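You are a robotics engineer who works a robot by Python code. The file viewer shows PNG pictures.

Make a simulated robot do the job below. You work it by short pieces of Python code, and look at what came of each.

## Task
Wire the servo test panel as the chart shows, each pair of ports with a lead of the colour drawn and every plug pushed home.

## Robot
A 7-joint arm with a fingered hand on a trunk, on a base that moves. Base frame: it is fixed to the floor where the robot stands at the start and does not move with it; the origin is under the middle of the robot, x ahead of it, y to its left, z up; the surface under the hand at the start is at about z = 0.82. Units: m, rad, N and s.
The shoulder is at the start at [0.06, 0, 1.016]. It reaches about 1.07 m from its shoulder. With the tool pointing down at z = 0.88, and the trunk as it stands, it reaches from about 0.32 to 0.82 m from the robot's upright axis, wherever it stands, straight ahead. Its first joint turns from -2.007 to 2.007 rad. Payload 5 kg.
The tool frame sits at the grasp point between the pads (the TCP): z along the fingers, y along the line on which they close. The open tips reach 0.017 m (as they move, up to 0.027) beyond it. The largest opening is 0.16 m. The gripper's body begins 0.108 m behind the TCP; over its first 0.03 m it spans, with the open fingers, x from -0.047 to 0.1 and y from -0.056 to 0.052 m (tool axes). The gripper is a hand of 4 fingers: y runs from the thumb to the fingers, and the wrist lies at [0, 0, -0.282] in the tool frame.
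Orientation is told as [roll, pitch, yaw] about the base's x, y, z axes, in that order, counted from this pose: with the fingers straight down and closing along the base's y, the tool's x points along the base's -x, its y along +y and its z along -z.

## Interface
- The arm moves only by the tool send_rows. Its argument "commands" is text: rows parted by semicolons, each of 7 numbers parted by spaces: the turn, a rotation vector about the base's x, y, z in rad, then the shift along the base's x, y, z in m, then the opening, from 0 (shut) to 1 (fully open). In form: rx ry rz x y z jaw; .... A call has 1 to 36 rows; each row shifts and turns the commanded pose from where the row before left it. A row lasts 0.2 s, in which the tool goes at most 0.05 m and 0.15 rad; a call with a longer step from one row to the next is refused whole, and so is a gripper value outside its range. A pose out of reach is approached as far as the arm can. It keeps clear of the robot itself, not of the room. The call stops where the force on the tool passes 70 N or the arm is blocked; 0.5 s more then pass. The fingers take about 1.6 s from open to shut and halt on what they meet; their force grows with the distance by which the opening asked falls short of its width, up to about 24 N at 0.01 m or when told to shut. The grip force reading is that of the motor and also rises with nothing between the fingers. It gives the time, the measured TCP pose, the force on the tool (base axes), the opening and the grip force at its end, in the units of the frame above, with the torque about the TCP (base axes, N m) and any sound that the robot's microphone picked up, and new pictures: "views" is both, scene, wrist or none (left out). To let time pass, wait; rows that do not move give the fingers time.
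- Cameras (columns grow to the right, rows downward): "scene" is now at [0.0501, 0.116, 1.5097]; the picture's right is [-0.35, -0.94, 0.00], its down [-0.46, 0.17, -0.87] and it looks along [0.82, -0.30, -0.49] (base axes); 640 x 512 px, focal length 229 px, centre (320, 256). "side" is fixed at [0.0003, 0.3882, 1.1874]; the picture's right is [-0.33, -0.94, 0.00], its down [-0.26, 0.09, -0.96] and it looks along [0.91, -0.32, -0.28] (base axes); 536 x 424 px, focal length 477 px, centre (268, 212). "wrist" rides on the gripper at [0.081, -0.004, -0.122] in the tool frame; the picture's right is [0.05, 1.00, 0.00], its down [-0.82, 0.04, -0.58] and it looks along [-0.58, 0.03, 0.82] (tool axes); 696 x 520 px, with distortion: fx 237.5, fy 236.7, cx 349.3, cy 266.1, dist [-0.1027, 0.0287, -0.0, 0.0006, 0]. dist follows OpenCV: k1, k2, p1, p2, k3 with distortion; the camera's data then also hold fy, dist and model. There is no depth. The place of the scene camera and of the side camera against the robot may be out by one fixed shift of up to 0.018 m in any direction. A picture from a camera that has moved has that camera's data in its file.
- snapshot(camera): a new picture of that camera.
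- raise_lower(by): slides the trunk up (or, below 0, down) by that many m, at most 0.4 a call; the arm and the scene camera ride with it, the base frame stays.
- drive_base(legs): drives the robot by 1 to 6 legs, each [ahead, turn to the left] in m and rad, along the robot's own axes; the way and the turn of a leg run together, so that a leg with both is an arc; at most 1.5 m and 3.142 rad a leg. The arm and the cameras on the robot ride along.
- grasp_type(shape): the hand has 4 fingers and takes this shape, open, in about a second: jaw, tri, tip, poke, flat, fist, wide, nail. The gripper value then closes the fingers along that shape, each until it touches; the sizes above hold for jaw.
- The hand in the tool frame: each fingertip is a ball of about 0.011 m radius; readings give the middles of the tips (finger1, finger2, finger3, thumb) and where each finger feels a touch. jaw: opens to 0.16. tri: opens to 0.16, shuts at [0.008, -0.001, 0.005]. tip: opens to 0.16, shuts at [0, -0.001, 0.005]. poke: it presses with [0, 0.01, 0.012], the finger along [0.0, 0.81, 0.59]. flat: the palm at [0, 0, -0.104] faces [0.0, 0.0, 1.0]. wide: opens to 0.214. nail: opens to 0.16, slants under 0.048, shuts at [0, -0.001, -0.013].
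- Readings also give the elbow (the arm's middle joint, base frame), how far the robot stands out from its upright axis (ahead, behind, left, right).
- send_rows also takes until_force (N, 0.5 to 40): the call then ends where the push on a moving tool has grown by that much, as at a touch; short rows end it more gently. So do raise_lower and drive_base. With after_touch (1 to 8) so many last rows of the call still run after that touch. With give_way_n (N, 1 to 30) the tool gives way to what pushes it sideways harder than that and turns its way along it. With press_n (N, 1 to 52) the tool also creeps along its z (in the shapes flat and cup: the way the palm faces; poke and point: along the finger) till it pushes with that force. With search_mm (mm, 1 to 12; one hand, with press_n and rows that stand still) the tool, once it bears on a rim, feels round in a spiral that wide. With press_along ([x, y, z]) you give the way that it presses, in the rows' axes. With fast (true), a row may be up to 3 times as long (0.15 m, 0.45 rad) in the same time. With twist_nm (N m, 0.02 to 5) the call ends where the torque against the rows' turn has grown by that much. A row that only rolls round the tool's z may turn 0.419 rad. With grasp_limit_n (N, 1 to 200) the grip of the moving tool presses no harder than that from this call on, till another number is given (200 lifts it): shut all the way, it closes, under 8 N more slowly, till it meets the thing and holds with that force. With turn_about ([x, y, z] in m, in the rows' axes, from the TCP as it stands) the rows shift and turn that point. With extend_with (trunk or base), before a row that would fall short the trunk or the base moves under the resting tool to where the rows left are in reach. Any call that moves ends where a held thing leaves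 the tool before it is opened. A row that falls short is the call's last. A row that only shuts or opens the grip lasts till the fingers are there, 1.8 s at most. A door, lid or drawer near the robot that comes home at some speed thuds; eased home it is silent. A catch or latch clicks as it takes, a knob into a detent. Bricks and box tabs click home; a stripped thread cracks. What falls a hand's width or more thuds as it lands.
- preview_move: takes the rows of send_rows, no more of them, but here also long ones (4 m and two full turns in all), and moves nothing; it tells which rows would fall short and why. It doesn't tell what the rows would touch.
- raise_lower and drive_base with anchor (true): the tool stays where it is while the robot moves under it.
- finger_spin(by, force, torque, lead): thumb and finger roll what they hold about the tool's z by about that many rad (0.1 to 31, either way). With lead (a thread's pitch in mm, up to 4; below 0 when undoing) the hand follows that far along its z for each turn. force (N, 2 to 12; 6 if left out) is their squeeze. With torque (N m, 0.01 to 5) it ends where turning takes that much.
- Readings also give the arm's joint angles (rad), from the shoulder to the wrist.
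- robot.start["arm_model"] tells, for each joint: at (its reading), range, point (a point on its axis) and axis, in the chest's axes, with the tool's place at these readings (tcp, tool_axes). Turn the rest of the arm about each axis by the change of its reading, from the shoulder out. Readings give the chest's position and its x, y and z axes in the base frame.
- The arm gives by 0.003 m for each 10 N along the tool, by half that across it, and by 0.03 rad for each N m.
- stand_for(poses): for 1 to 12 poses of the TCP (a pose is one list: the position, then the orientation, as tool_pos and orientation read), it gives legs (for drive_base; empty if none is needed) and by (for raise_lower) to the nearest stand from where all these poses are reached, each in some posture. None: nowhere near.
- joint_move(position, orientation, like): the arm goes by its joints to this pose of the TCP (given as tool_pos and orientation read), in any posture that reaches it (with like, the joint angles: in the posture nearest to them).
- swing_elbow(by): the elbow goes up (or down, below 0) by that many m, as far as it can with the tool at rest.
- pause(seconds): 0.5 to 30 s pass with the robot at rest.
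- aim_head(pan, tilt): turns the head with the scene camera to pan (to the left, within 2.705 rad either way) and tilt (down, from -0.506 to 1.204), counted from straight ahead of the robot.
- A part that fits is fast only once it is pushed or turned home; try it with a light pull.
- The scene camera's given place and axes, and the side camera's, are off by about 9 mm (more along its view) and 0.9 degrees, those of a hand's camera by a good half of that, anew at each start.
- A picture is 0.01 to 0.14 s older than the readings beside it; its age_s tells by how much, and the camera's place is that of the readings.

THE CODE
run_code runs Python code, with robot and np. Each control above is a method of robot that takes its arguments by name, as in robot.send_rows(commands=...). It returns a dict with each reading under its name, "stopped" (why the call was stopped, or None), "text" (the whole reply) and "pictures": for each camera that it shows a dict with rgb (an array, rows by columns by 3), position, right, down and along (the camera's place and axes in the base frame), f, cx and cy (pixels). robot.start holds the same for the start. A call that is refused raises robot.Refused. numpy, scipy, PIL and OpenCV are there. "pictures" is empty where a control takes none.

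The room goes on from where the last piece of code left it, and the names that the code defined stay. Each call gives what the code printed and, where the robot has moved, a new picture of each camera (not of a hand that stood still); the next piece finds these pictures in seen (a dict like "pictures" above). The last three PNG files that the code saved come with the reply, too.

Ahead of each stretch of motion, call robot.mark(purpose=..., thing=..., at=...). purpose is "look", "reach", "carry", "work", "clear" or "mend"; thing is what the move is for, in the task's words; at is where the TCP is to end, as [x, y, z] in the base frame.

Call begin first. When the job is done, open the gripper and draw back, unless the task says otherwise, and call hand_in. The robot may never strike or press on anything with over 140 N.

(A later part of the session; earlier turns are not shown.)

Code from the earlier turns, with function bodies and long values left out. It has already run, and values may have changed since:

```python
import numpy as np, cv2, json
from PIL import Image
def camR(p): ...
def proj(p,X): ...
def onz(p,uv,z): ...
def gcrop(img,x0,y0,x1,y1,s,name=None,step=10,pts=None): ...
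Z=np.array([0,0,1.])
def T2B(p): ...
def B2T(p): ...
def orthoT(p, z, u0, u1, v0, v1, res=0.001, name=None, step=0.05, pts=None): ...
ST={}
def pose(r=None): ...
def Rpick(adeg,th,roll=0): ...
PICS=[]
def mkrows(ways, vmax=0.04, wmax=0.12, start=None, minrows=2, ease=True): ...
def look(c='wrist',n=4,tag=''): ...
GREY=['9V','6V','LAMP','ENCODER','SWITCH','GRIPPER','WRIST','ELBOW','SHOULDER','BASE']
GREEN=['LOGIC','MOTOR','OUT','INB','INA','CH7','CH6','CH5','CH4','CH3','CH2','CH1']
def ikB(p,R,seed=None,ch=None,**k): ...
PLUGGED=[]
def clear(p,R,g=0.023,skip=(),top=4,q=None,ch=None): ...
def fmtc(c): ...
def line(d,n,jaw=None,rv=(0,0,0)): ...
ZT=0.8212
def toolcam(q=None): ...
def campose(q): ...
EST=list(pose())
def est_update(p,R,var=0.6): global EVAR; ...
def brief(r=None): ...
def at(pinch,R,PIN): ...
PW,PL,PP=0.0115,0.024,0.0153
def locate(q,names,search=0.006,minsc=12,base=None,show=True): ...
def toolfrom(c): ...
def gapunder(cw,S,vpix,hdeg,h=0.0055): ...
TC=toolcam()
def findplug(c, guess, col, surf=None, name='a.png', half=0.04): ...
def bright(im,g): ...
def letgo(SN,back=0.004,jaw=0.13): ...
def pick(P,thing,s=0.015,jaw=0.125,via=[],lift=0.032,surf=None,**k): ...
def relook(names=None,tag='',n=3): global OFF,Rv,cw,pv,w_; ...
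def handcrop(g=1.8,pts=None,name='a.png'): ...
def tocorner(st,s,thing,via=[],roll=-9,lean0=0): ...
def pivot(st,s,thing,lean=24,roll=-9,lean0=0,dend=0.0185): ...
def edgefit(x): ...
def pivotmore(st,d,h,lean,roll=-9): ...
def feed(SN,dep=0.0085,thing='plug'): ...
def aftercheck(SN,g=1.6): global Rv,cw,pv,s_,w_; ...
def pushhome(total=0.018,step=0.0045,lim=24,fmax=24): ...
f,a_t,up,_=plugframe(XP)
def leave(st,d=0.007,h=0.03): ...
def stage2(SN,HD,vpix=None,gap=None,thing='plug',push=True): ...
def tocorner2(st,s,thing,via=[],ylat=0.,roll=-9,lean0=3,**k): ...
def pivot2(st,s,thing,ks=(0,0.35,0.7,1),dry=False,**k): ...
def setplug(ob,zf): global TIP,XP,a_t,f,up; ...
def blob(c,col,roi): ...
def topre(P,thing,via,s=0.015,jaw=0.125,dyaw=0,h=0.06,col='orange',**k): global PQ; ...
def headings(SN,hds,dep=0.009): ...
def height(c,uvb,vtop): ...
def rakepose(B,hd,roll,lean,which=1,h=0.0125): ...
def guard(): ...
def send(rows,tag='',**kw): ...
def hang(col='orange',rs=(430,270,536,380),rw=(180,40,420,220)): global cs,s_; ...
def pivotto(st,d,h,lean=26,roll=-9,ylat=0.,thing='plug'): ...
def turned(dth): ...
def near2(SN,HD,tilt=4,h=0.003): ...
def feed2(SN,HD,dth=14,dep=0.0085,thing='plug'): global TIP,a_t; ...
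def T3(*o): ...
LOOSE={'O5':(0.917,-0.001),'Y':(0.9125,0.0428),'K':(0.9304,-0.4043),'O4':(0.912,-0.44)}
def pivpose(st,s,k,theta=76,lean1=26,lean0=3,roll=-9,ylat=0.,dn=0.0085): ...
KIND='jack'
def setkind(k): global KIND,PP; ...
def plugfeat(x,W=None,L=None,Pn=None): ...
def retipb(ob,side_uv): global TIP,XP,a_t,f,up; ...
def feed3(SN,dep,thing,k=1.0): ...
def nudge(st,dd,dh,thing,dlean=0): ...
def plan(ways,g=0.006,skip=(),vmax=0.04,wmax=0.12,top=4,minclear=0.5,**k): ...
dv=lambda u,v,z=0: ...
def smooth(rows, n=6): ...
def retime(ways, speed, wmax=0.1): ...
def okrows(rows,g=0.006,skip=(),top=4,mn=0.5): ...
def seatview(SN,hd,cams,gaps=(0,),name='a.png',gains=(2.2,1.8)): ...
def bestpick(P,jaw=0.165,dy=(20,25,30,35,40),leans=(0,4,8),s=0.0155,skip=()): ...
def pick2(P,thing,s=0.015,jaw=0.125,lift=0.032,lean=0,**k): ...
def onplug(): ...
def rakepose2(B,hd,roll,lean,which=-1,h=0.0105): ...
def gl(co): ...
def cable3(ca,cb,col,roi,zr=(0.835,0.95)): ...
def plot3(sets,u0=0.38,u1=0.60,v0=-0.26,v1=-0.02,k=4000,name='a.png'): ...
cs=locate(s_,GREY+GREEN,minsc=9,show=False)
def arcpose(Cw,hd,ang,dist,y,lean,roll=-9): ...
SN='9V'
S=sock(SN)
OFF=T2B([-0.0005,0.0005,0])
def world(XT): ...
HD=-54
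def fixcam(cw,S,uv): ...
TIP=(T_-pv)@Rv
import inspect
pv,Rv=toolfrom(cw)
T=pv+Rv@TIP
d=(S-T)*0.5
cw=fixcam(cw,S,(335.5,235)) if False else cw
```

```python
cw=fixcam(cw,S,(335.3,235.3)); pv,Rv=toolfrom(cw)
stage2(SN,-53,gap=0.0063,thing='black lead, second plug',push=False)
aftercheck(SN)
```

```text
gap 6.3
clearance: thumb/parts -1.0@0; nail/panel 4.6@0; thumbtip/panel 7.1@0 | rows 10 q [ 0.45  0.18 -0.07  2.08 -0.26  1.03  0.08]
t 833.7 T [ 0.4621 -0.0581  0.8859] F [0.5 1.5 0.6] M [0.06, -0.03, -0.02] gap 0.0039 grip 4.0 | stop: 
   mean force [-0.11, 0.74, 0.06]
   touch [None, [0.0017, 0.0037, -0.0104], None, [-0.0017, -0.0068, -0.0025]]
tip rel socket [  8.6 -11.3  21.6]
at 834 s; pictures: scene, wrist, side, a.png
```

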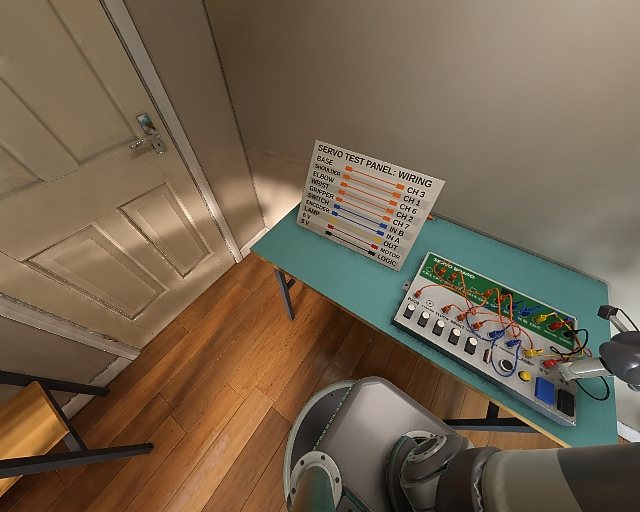

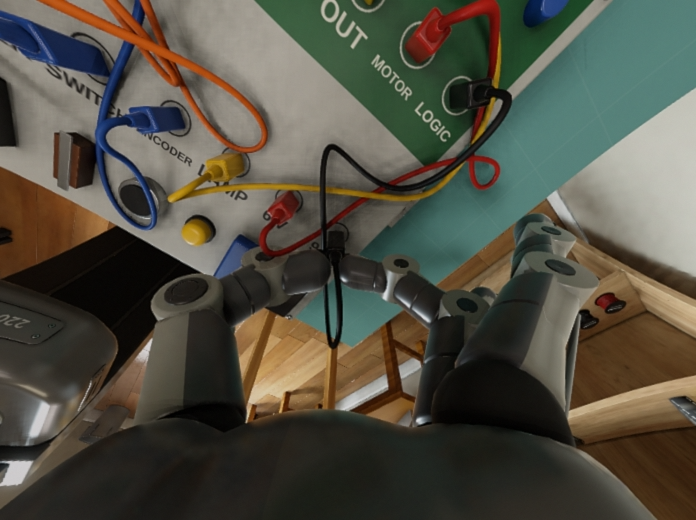

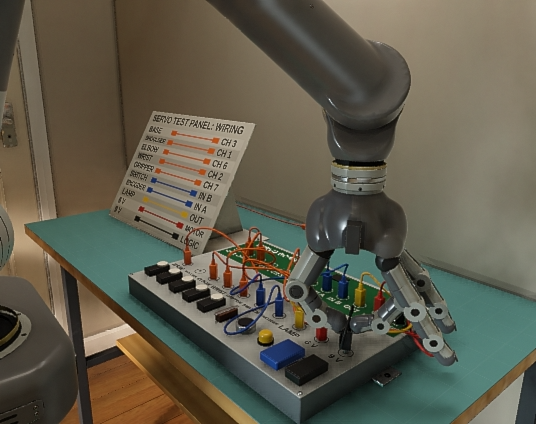

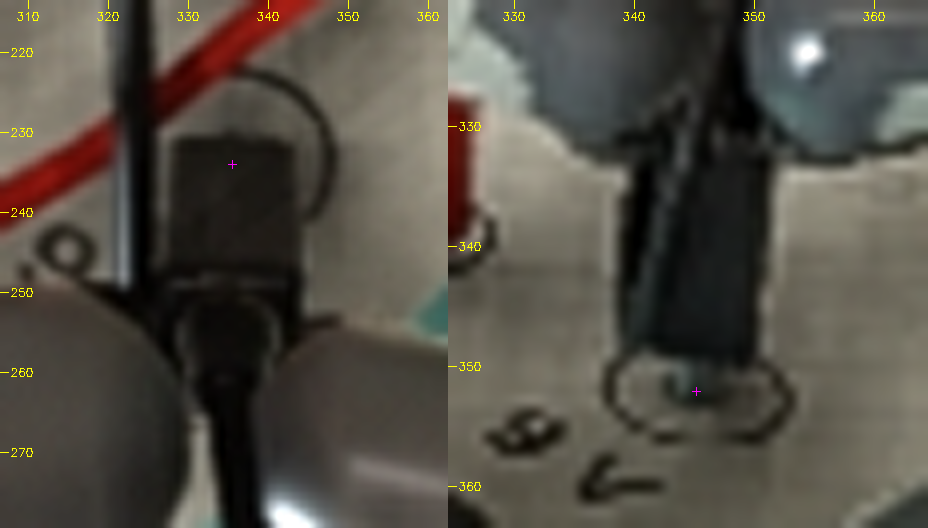

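```python
h=pushhome(lim=20); print('heard',h)
aftercheck(SN)
```

```text
F [1.6 1.2 4.4] z 0.8833  
  F [1.9 2.1 7.1] z 0.8798  
** tool is 5.6 mm from its aim
  F [ 2.   3.4 11.7] z 0.8785 snap 
** tool is 9.6 mm from its aim
  F [ 2.9  4.2 17.2] z 0.8795
heard True
tip rel socket [  9.4 -11.1  13.2]
at 837 s; pictures: scene, wrist, side, a.png
```

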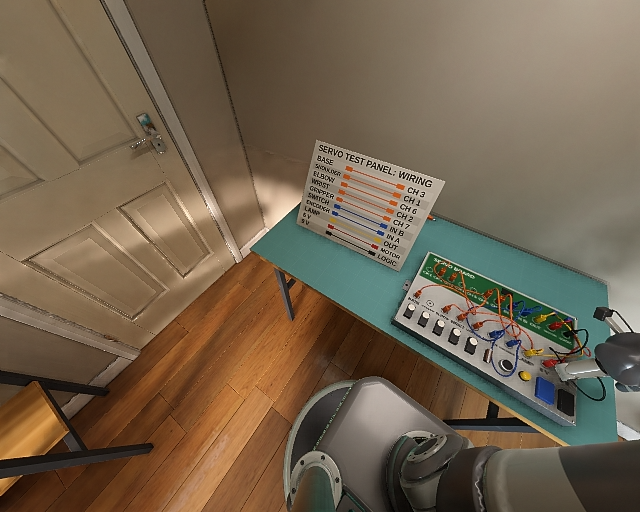

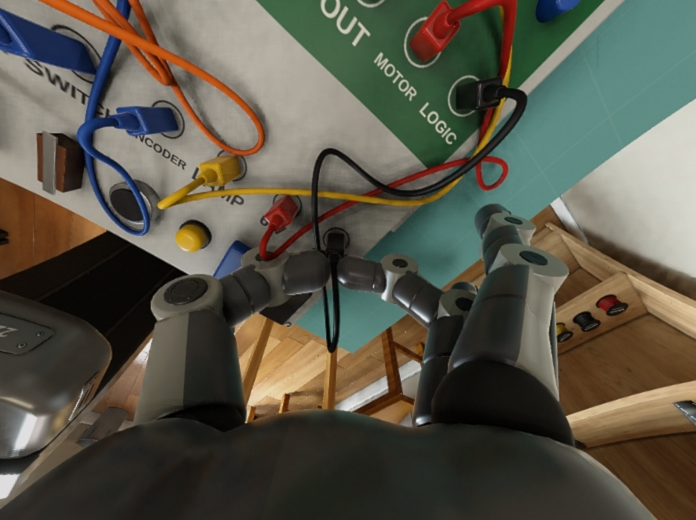

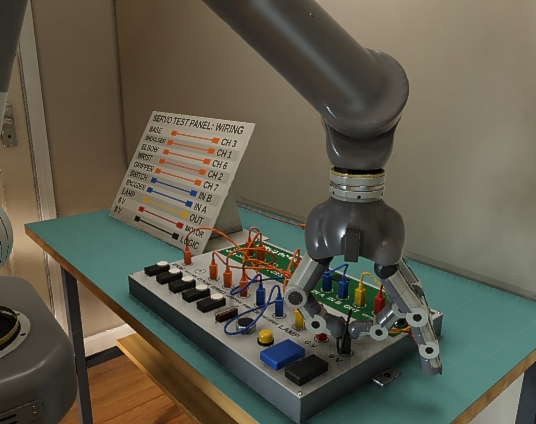

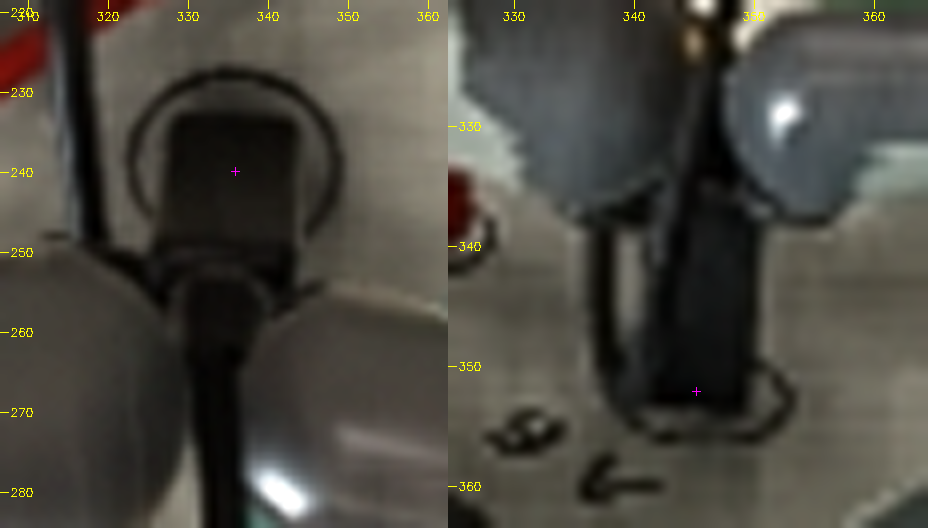

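```python
print('gap',gapunder(cw,S,232.7,-53))
PLUGGED.append('9V')
print(LOOSE)
```

```text
gap -0.4477261672314671
{'O4': (0.9115, -0.4395)}
at 837 s; pictures: none, as the robot has not moved
```

```python
B=np.array([0.932,-0.4375])
qq=np.array(ST['joint angles'])
for hd in (60,70,78,85):
  for lean in (3,-5):
    p_,R_=rakepose2(B,hd,5,lean,-1,0.016)
    q_,e_=ikB(p_,R_,qq,it=200)
    print(hd,lean,B2T(p_).round(3),fmtc(clear(p_,R_,0.006,top=6,q=q_)),q_.round(2))
sc=look('scene',6,'o4'); cs_=locate(sc,GREY+GREEN,minsc=9,show=False) if False else None
im=gcrop(bright(sc['rgb'],1.3),400,190,480,250,12,None,10)
Image.fromarray(im).save('a.png')
```

```text
60 3 [ 0.863 -0.362  0.851] spare/loose O4 -2.6; spare/table 5.9; spare/wall 20.0; wrist/wall 24.1; forearm/wall 27.7; nail/table 29.2 [-0.14  0.97  0.38  0.93 -0.83  1.67 -1.15]
60 -5 [ 0.863 -0.362  0.846] spare/loose O4 -2.5; spare/table 0.7; wrist/chart 18.6; spare/wall 20.0; forearm/chart 22.0; nail/table 24.8 [-0.14  0.88  0.38  1.11 -0.86  1.45 -0.97]
70 3 [ 0.852 -0.375  0.851] spare/loose O4 -2.5; spare/table 5.9; wrist/wall 14.1; forearm/wall 17.7; spare/wall 20.0; palm/wall 24.5 [-0.13  1.    0.38  0.87 -0.88  1.7  -1.35]
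70 -5 [ 0.851 -0.375  0.846] spare/loose O4 -2.5; spare/table 0.7; spare/wall 20.2; nail/table 24.8; fingertip/table 26.1; finger/table 27.3 [-0.12  0.9   0.39  1.09 -0.87  1.44 -1.15]
78 3 [ 0.844 -0.387  0.851] spare/loose O4 -2.5; wrist/wall 5.3; spare/table 5.9; forearm/wall 8.8; palm/wall 17.0; spare/wall 17.5 [-0.13  1.04  0.39  0.81 -0.92  1.73 -1.52]
78 -5 [ 0.844 -0.386  0.846] spare/loose O4 -2.4; spare/table 0.7; spare/wall 20.3; nail/table 24.8; fingertip/table 26.1; finger/table 27.3 [-0.1   0.91  0.41  1.07 -0.88  1.43 -1.31]
85 3 [ 0.839 -0.398  0.851] wrist/wall -2.9; spare/loose O4 -2.5; forearm/wall 0.5; spare/table 5.9; palm/wall 10.3; spare/wall 14.3 [-0.13  1.07  0.39  0.74 -0.94  1.76 -1.67]
85 -5 [ 0.838 -0.397  0.846] spare/loose O4 -2.4; spare/table 0.7; spare/wall 20.4; nail/table 24.8; fingertip/table 26.1; finger/table 27.3 [-0.09  0.93  0.42  1.03 -0.89  1.43 -1.44]
at 837 s; pictures: a.png
```

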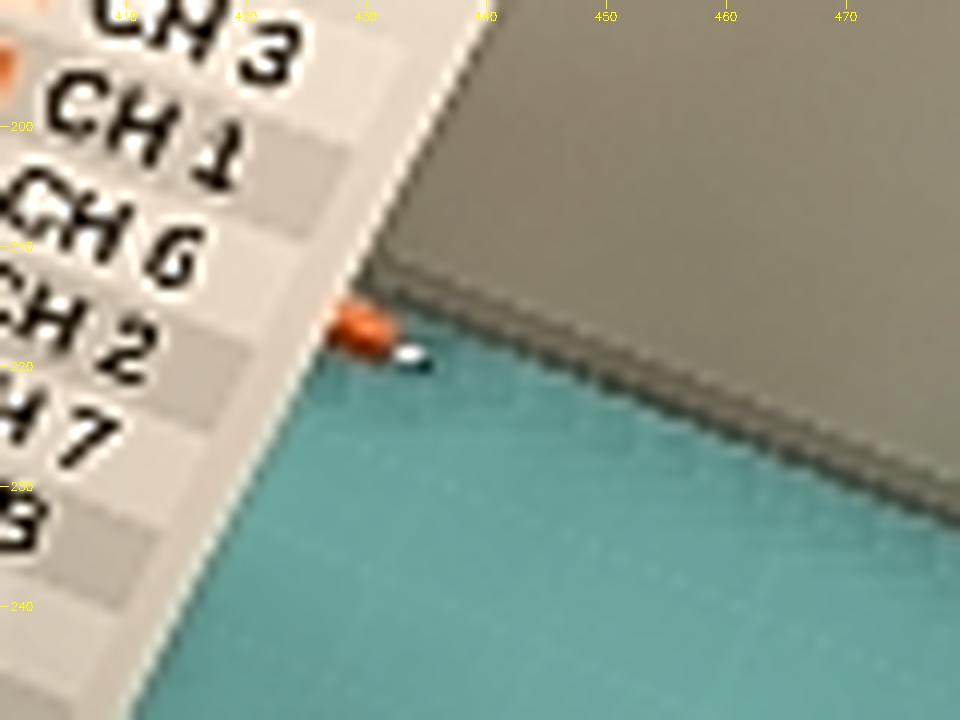

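```python
letgo(SN,jaw=0.095)
setkind('jack'); TH_='last orange lead, first plug'
p0_,R0_=EST[0].copy(),EST[1].copy()
pr,Rr=rakepose2(np.array([0.895,-0.432]),72,5,0.5,-1,0.062)
ways=[(p0_+Z*0.05,R0_,0.095),(p0_+Z*0.105+dv(0.012,-0.012,0),Rpick(-42,0),0.095),(T2B([0.58,-0.19,1.025]),Rpick(10,0,2),0.0),(T2B([0.70,-0.335,0.985]),Rpick(60,0.5,4),0.0),(pr,Rr,0.0)]
rows=retime(ways,lambda b: 0.02 if (b[2]<0.95) else 0.04,wmax=0.12)
print(len(rows)); ok=okrows(rows,0.0152,skip=('plug 9V',),top=6); print(ok, B2T(pr))
```

```text
28
clearance: thumb/plug 6V 7.9@0; thumbtip/plug 6V 11.5@0; spare/wall 15.1@27; nail/plug 6V 20.8@0; thumb/parts 21.5@0; nail/panel 25.2@0 | rows 28 q [-0.09  0.88  0.33  0.98 -0.82  1.66 -1.42]
True [ 0.8125 -0.3721  0.8953]
at 839 s; pictures: scene, wrist, side
```

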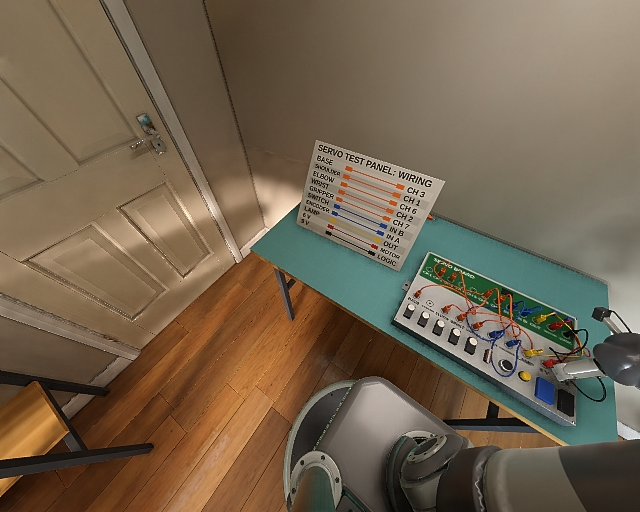

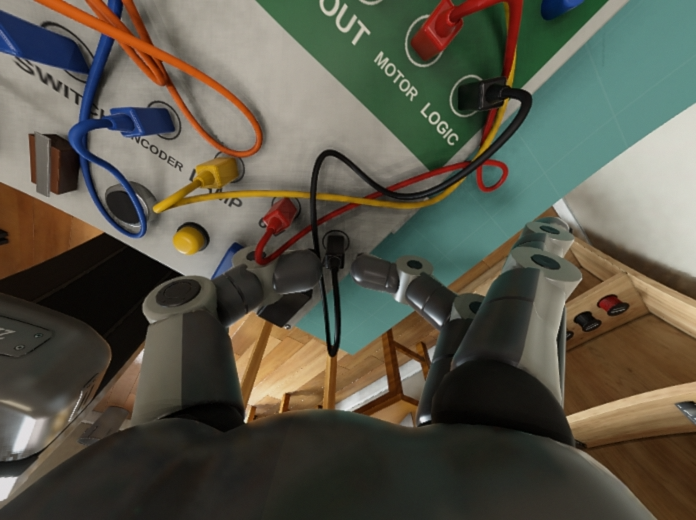

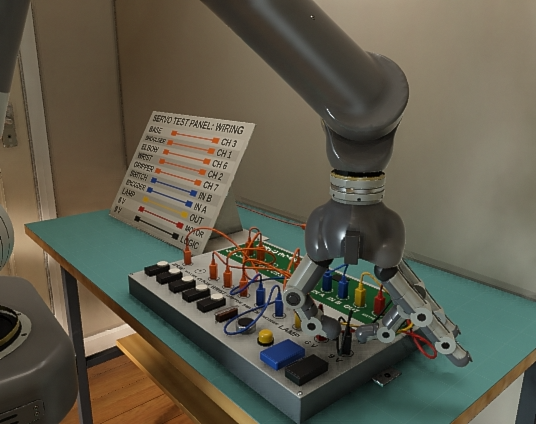

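```python
robot.mark(purpose='reach',thing=TH_,at=list(pr))
r=send(rows,until_force=None) if False else send(rows,grasp_limit_n=5); brief()
print(ST['elbow'],ST['joint angles'],ST['fingertips'])
```

```text
t 845.4 T [ 0.8124 -0.3726  0.8931] F [-0.2  0.5  0.3] M [0.01, -0.03, -0.02] gap 0.0 grip 4.8 | stop: 
[0.6785, 0.2576, 1.2342] [-0.106, 0.883, 0.3, 0.963, -0.799, 1.658, -1.435] [[0.03, 0.0996, 0.0021], [-0.0004, 0.0073, -0.0118], [-0.0305, 0.101, 0.0022], [-0.0007, -0.0124, -0.0136]]
at 845 s; pictures: scene, wrist, side
```

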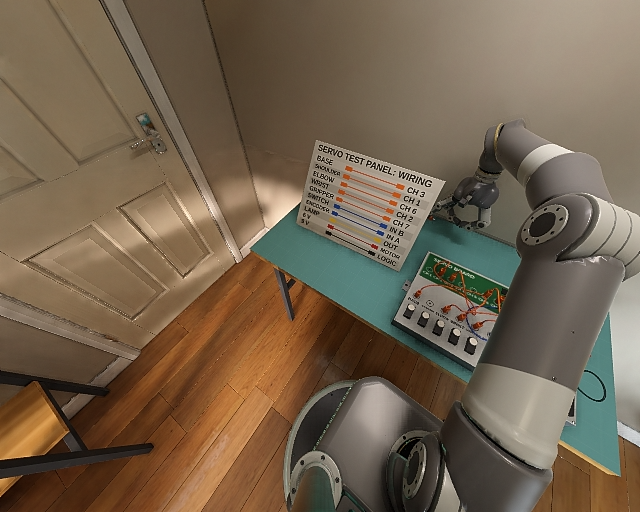

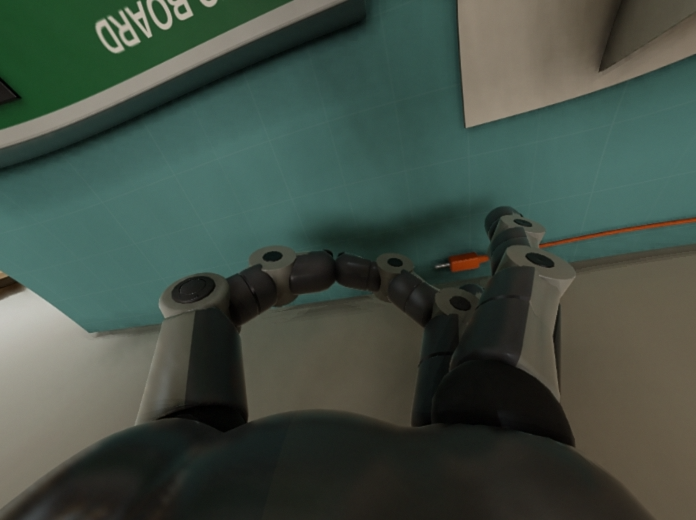

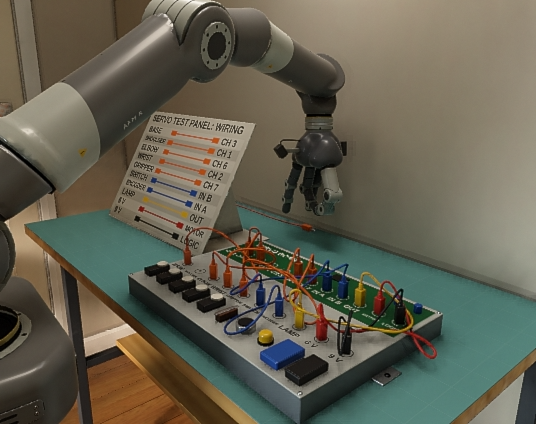

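```python
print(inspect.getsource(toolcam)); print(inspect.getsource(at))
w_=look('wrist',6,'o4pre'); pc,Rc=campose(w_); est_update(pc,Rc); print(B2T(pc),B2T(EST[0]),B2T(pose()[0]))
c_=at(w_,*EST) if True else None
```

```text
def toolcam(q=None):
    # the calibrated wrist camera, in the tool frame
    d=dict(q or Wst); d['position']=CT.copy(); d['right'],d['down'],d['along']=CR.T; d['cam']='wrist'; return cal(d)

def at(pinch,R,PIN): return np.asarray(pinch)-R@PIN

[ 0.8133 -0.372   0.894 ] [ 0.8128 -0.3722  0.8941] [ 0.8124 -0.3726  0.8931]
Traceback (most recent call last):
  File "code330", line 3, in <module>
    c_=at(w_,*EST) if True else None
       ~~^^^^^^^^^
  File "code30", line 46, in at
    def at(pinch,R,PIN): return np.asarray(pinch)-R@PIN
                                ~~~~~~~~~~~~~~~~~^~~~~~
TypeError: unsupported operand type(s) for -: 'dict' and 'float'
at 845 s; pictures: none, as the robot has not moved
```

```python
def camfrom(q,p,R):
    c=dict(TC); c['rgb']=q['rgb']; c['position']=p+R@TC['position']; c['right'],c['down'],c['along']=(R@camR(TC)).T; return c
c_=camfrom(w_,EST[0]-OFF*0,EST[1])
P4=findplug(c_,np.array([0.9115,-0.4385,184.]),'orange',name='b.png')
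c2=dict(c_); c2['rgb']=bright(c_['rgb'],1.6)
orthoT(c2,ZT+0.004,0.80,1.30,-0.50,-0.25,res=0.0005,name='a.png',step=0.05)
print(B2T(OFF))
```

```text
orange plug at [ 0.9095 -0.4391] dir 181.1 fit 1.00
[-0.0011  0.0019 -0.0004]
at 845 s; pictures: b.png, a.png
```

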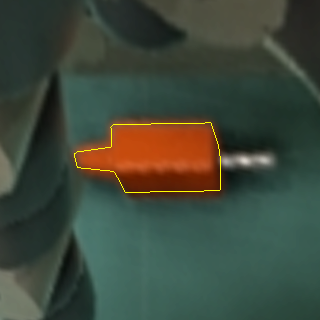

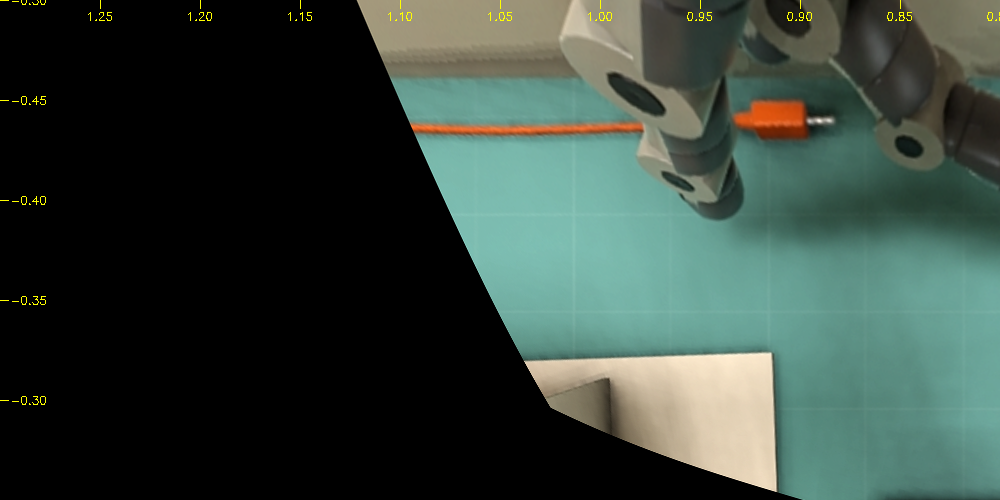

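```python
F3=np.array([-0.0303,0.1003,0.0021])
def rk(B,h,hd=72,lean=0.5,roll=5):
    R=Rpick(hd,lean,roll); return T2B([B[0],B[1],ZT+h])-R@F3,R
B=P4[:2]-0.0205*np.array([np.cos(np.radians(P4[2])),np.sin(np.radians(P4[2]))]); print(B)
p1,R1=rk(B,0.028)
rows=plan([(p1+Z*0.008+dv(-0.003,0,0),R1,0.),(p1,R1,0.)],vmax=0.014,top=5)
if rows is not None:
    robot.mark(purpose='reach',thing=TH_,at=list(p1-Z*0.01)); send(rows,until_force=None) if False else send(rows); brief(); onplug()
    w_=look('wrist',5,'o4'); est_update(*campose(w_)); c_=camfrom(w_,*campose(w_))
    ball=pose()[0]+pose()[1]@np.array(ST['fingertips'][2])
    a=gcrop(bright(w_['rgb'],1.8),400,210,560,310,6,None,20,proj(c_,[ball,T2B([P4[0],P4[1],ZT+.006])]))
    s_=look('side',6,'o4'); b=gcrop(bright(s_['rgb'],1.4),275,205,325,245,15,None,10)
    Image.fromarray(np.hstack([a,b])).save('a.png')
```

```text
[ 0.93   -0.4387]
clearance: spare/loose O4 5.7@5; spare/table 16.9@5; spare/wall 18.6@4; wrist/wall 22.6@4; forearm/wall 25.8@4 | rows 6 q [-0.16  0.95  0.3   0.93 -0.8   1.62 -1.37]
t 847.0 T [ 0.8447 -0.381   0.8602] F [-0.4 -0.3  0.5] M [-0.03, 0.06, -0.02] gap 0.0 grip 4.6 | stop: 
ball [ 0.9307 -0.4412  0.8489] contact None
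at 847 s; pictures: scene, wrist, side, a.png
```

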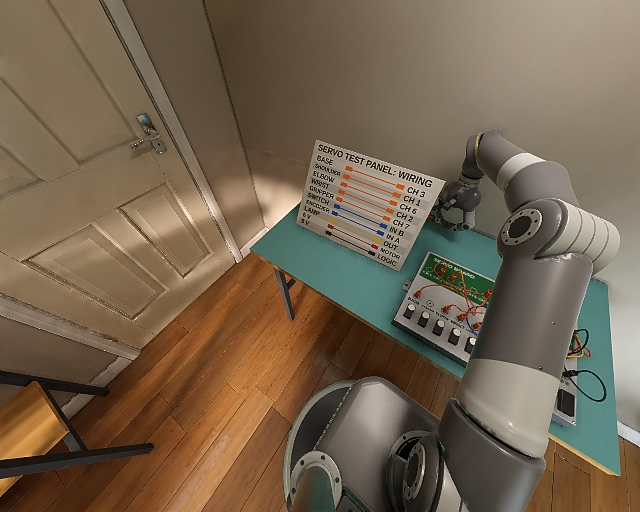

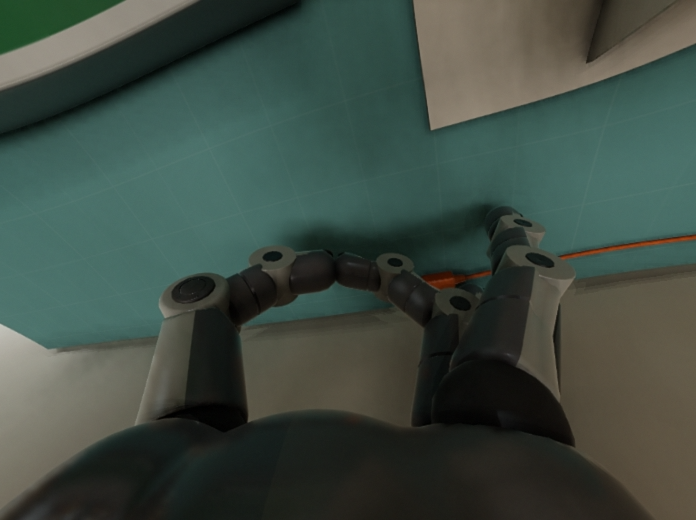

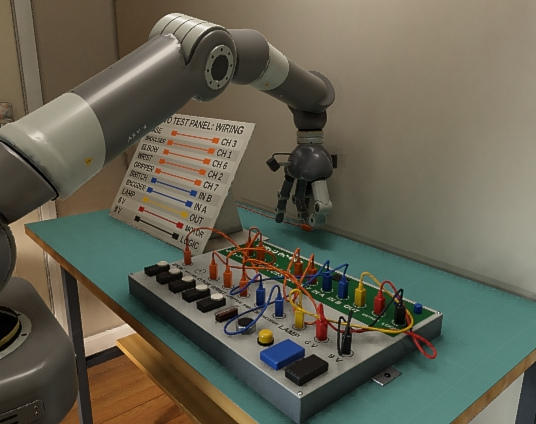

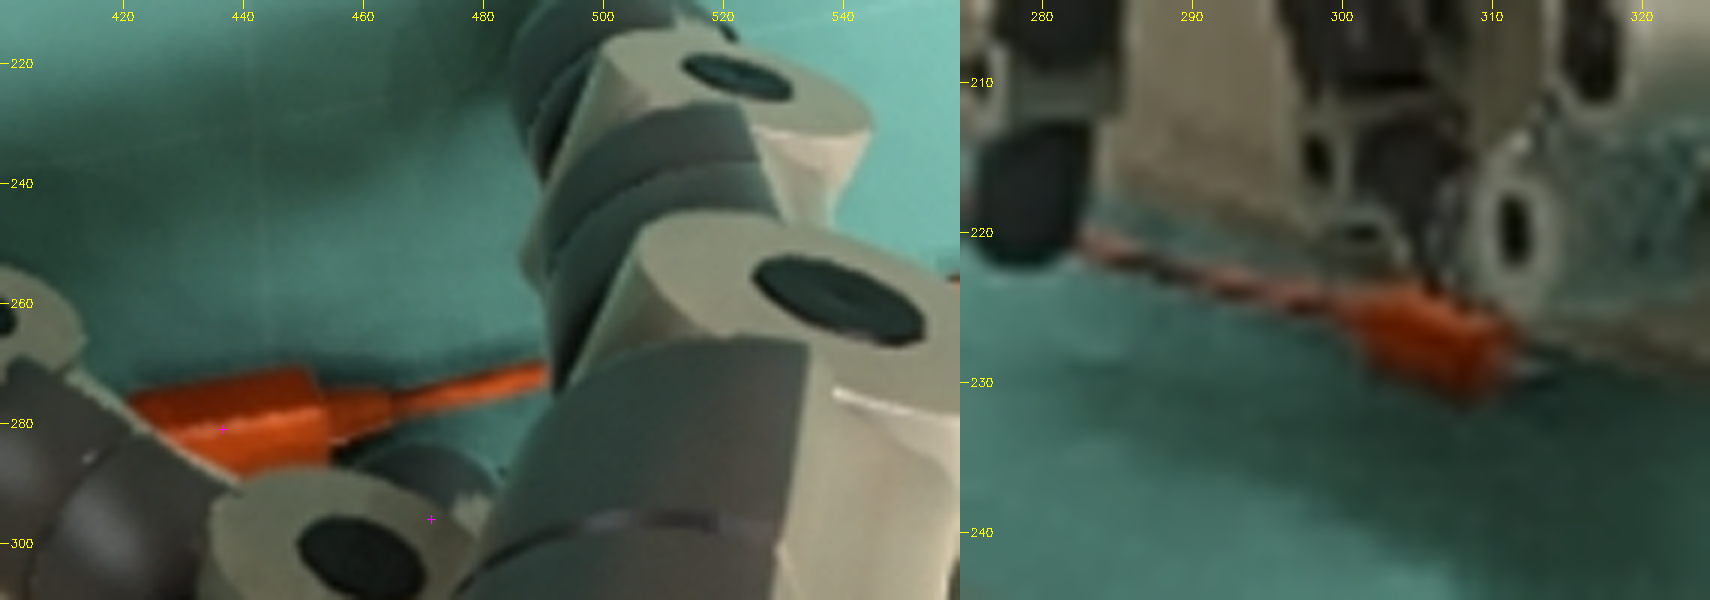

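```python
pc,Rc=campose(w_)
print('ball by camera pose',B2T(pc+Rc@np.array(ST['fingertips'][2])),'by EST',B2T(EST[0]+EST[1]@np.array(ST['fingertips'][2])),ST['fingertips'][2])
for z in (0.004,0.005,0.006): print(z,B2T(onz(c_,(464.5,276.6),ZT+z)[0]))
w0=[p for p in PICS if p['tag']=='o4pre'][-1]; c0_=camfrom(w0,*campose(w0))
a=gcrop(bright(w0['rgb'],1.8),425,240,505,290,10,None,10)
Image.fromarray(a).save('a.png')
```

```text
ball by camera pose [ 0.9303 -0.4406  0.8505] by EST [ 0.9306 -0.4401  0.8494] [-0.0305, 0.101, 0.0022]
0.004 [ 0.9327 -0.4406  0.8252]
0.005 [ 0.9324 -0.4398  0.8262]
0.006 [ 0.9321 -0.439   0.8272]
at 847 s; pictures: a.png
```

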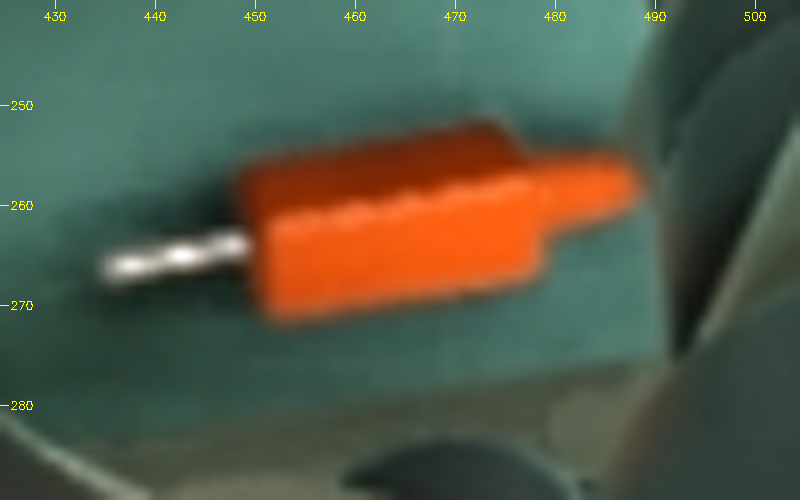

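```python
robot.mark(purpose='reach',thing=TH_,at=list(EST[0]-Z*0.011))
r=send(line(dv(0,0.0006,-0.006),2,0.0)+line(-Z*0.009,6,0.0),until_force=1.2); brief(); onplug()
w_=look('wrist',4,'o4'); c_=camfrom(w_,*campose(w_))
a=gcrop(bright(w_['rgb'],1.8),400,230,520,320,7,None,20)
Image.fromarray(a).save('a.png')
```

```text
t 848.7 T [ 0.8443 -0.3801  0.8502] F [-0.  -0.9  0.9] M [-0.02, -0.09, 0.03] gap 0.0 grip 4.8 | stop: stopped in row 6: the force on the tool changed by as much as was aske
   touch [None, None, [-0.0307, 0.0978, 0.011], None]
ball [ 0.9303 -0.4402  0.8387] contact [ 0.9265 -0.4391  0.8303]
at 849 s; pictures: scene, wrist, side, a.png
```

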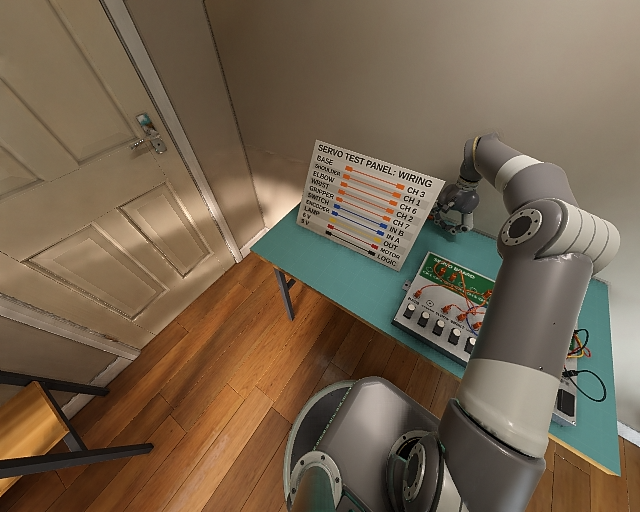

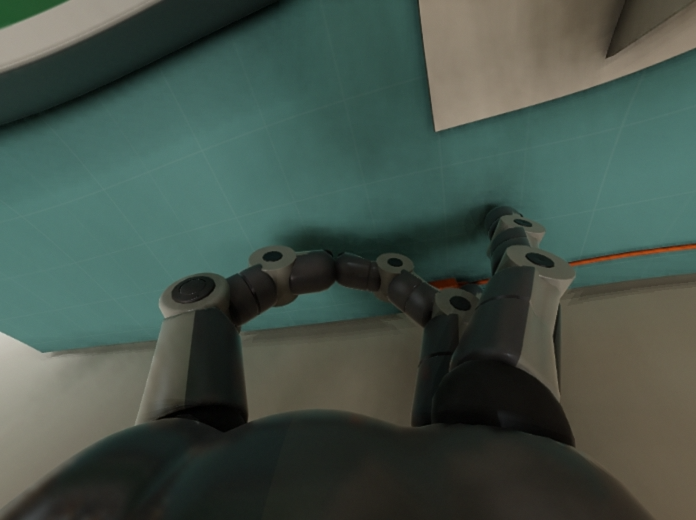

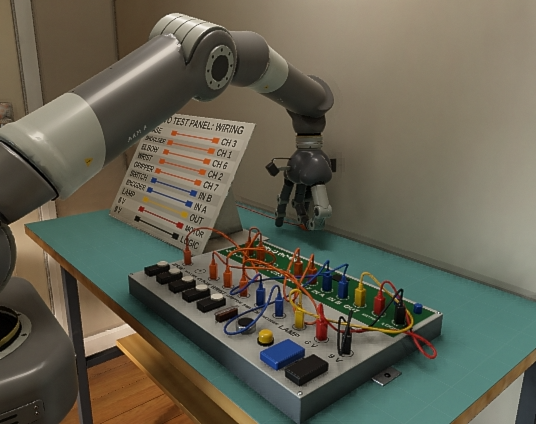

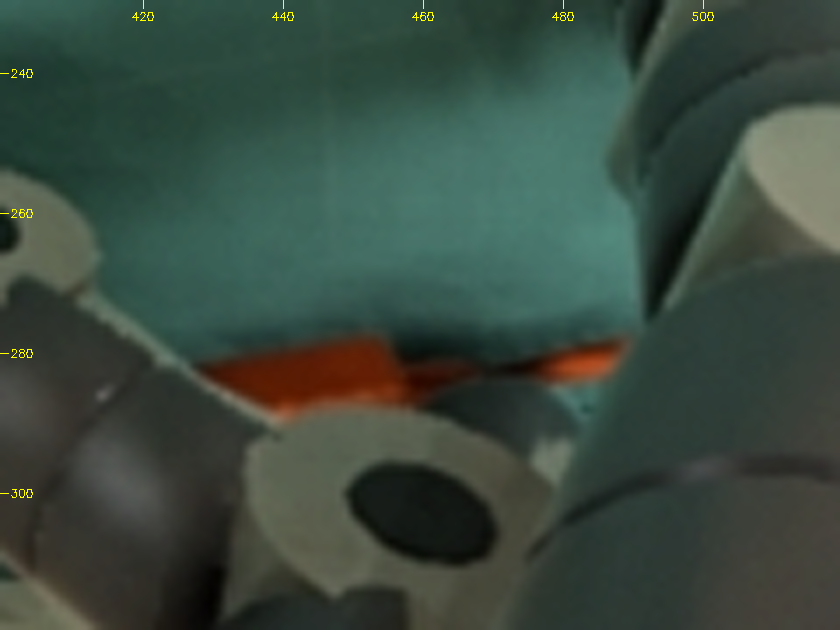

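```python
LOOSE.pop('O4',None)
robot.mark(purpose='carry',thing=TH_,at=list(EST[0]+dv(-0.49,0.075,0)))
rows=mkrows([(EST[0]+dv(-0.03,0.001,0),EST[1],0.),(EST[0]+dv(-0.10,0.009,0),EST[1],0.)],0.012,0.1,start=tuple(EST))
r=send(rows,press_n=1.4); brief(); print(onplug())
w_=look('wrist',4,'o4'); c_=camfrom(w_,*campose(w_))
a=gcrop(bright(w_['rgb'],1.8),400,230,520,320,7,None,20)
Image.fromarray(a).save('a.png')
```

```text
t 851.4 T [ 0.7436 -0.3703  0.8501] F [-0.1  0.7  0.9] M [-0.01, -0.05, 0.0] gap 0.0 grip 5.4 | stop: 
   touch [None, None, [-0.0319, 0.098, 0.0098], None]
ball [ 0.8304 -0.4296  0.8393] contact [ 0.8258 -0.4305  0.8314]
True
at 851 s; pictures: scene, wrist, side, a.png
```

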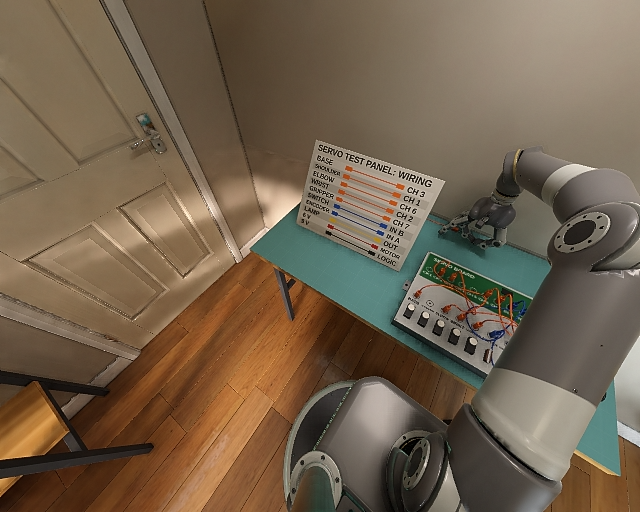

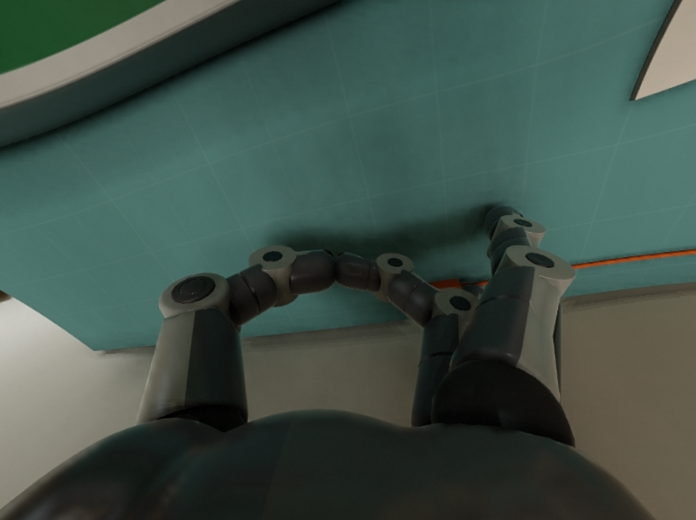

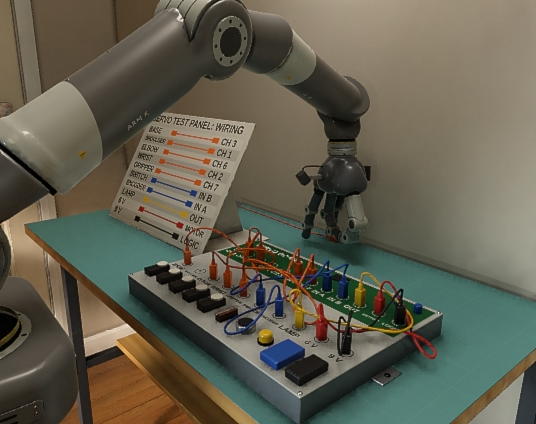

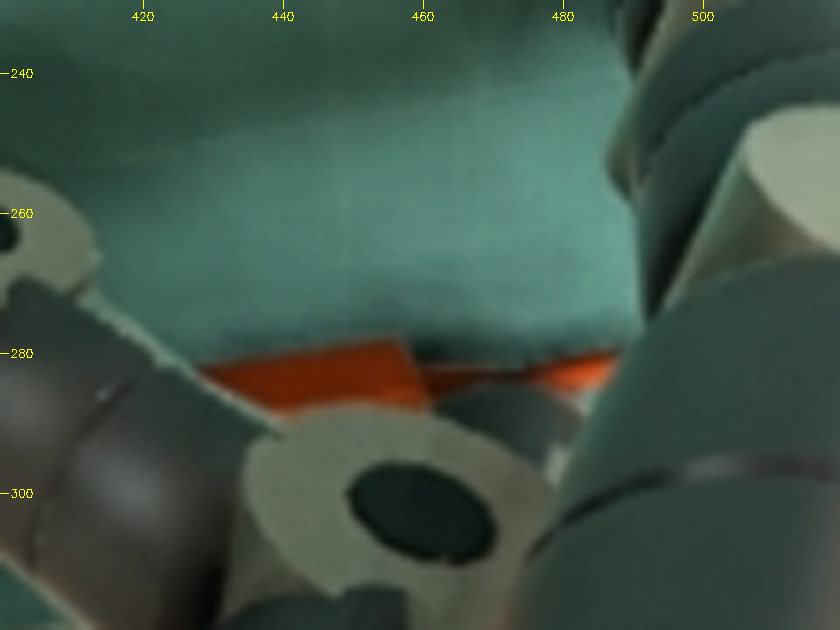

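```python
rows=mkrows([(EST[0]+dv(-0.05,0.0065,0),EST[1],0.),(EST[0]+dv(-0.17,0.027,0),EST[1],0.)],0.014,0.1,start=tuple(EST))
r=send(rows,press_n=1.4); brief(); print(onplug())
w_=look('wrist',4,'o4'); c_=camfrom(w_,*campose(w_))
a=gcrop(bright(w_['rgb'],1.8),400,230,520,320,7,None,20)
Image.fromarray(a).save('a.png')
```

```text
t 854.8 T [ 0.5737 -0.3428  0.8505] F [ 0.4 -0.4  0.5] M [0.0, -0.06, 0.02] gap 0.0 grip 5.5 | stop: 
   touch [None, None, [-0.0313, 0.0975, 0.0104], None]
ball [ 0.6606 -0.4036  0.8401] contact [ 0.6554 -0.4023  0.8313]
True
at 855 s; pictures: scene, wrist, side, a.png
```

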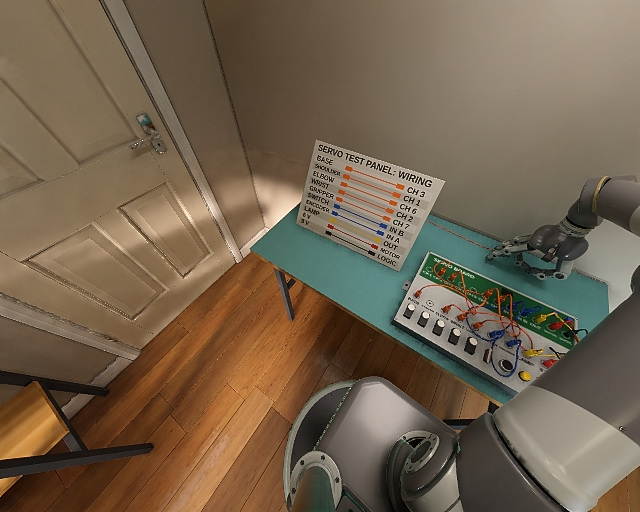

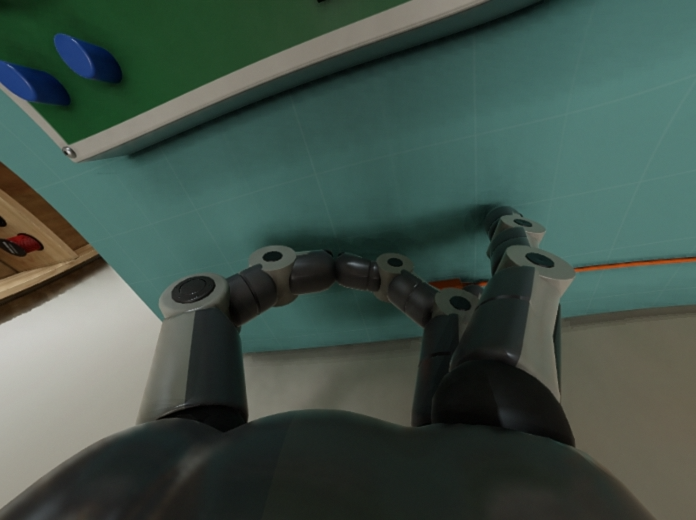

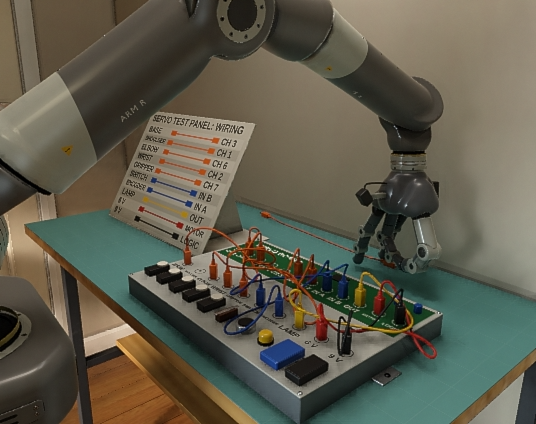

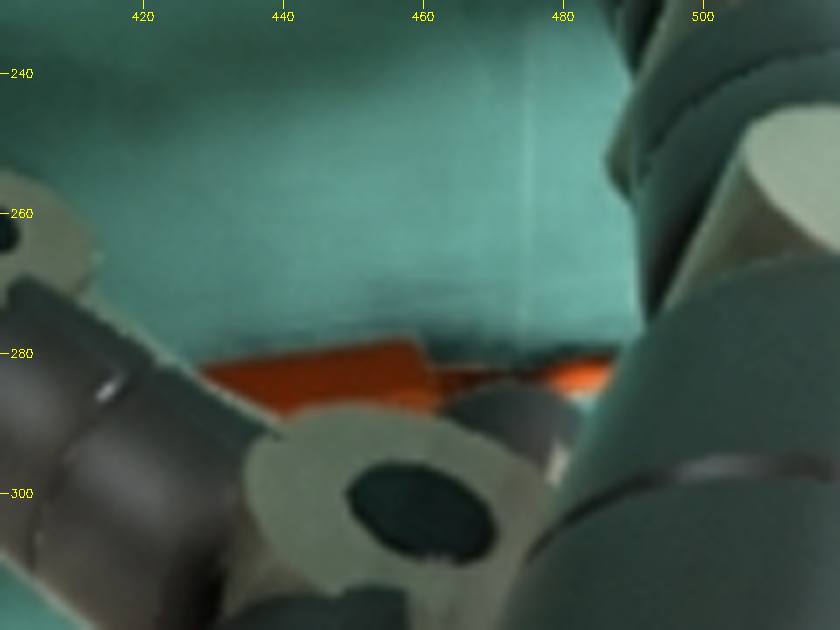

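```python
s_=look('side',5,'o4'); cs=locate(s_,GREY+GREEN,minsc=9,show=False) if False else cs
print('trailing',B2T(onz(cs,(265.5,213.5),ZT+0.006)[0]))
rows=mkrows([(EST[0]+dv(-0.11,0.019,0),EST[1],0.),(EST[0]+dv(-0.222,0.040,0),EST[1],0.)],0.014,0.1,start=tuple(EST))
if okrows(rows,0.006,top=4):
    r=send(rows,press_n=1.5); brief(); print(onplug())
    w_=look('wrist',4,'o4'); c_=camfrom(w_,*campose(w_))
    a=gcrop(bright(w_['rgb'],1.8),400,230,520,320,7,None,20)
    Image.fromarray(a).save('a.png')
```

```text
trailing [ 1.0612 -0.4358  0.8272]
clearance: spare/table 7.0@0; nail/table 29.3@0; fingertip/table 30.2@0; finger/table 31.4@0 | rows 19 q [ 0.55  0.88  0.26  1.07 -0.72  1.44 -2.01]
t 859.1 T [ 0.3509 -0.3042  0.8522] F [ 0.4 -0.3  0.3] M [0.02, -0.01, 0.02] gap 0.0 grip 5.0 | stop: 
ball [ 0.437  -0.3631  0.8413] contact None
False
at 859 s; pictures: scene, wrist, side, a.png
```

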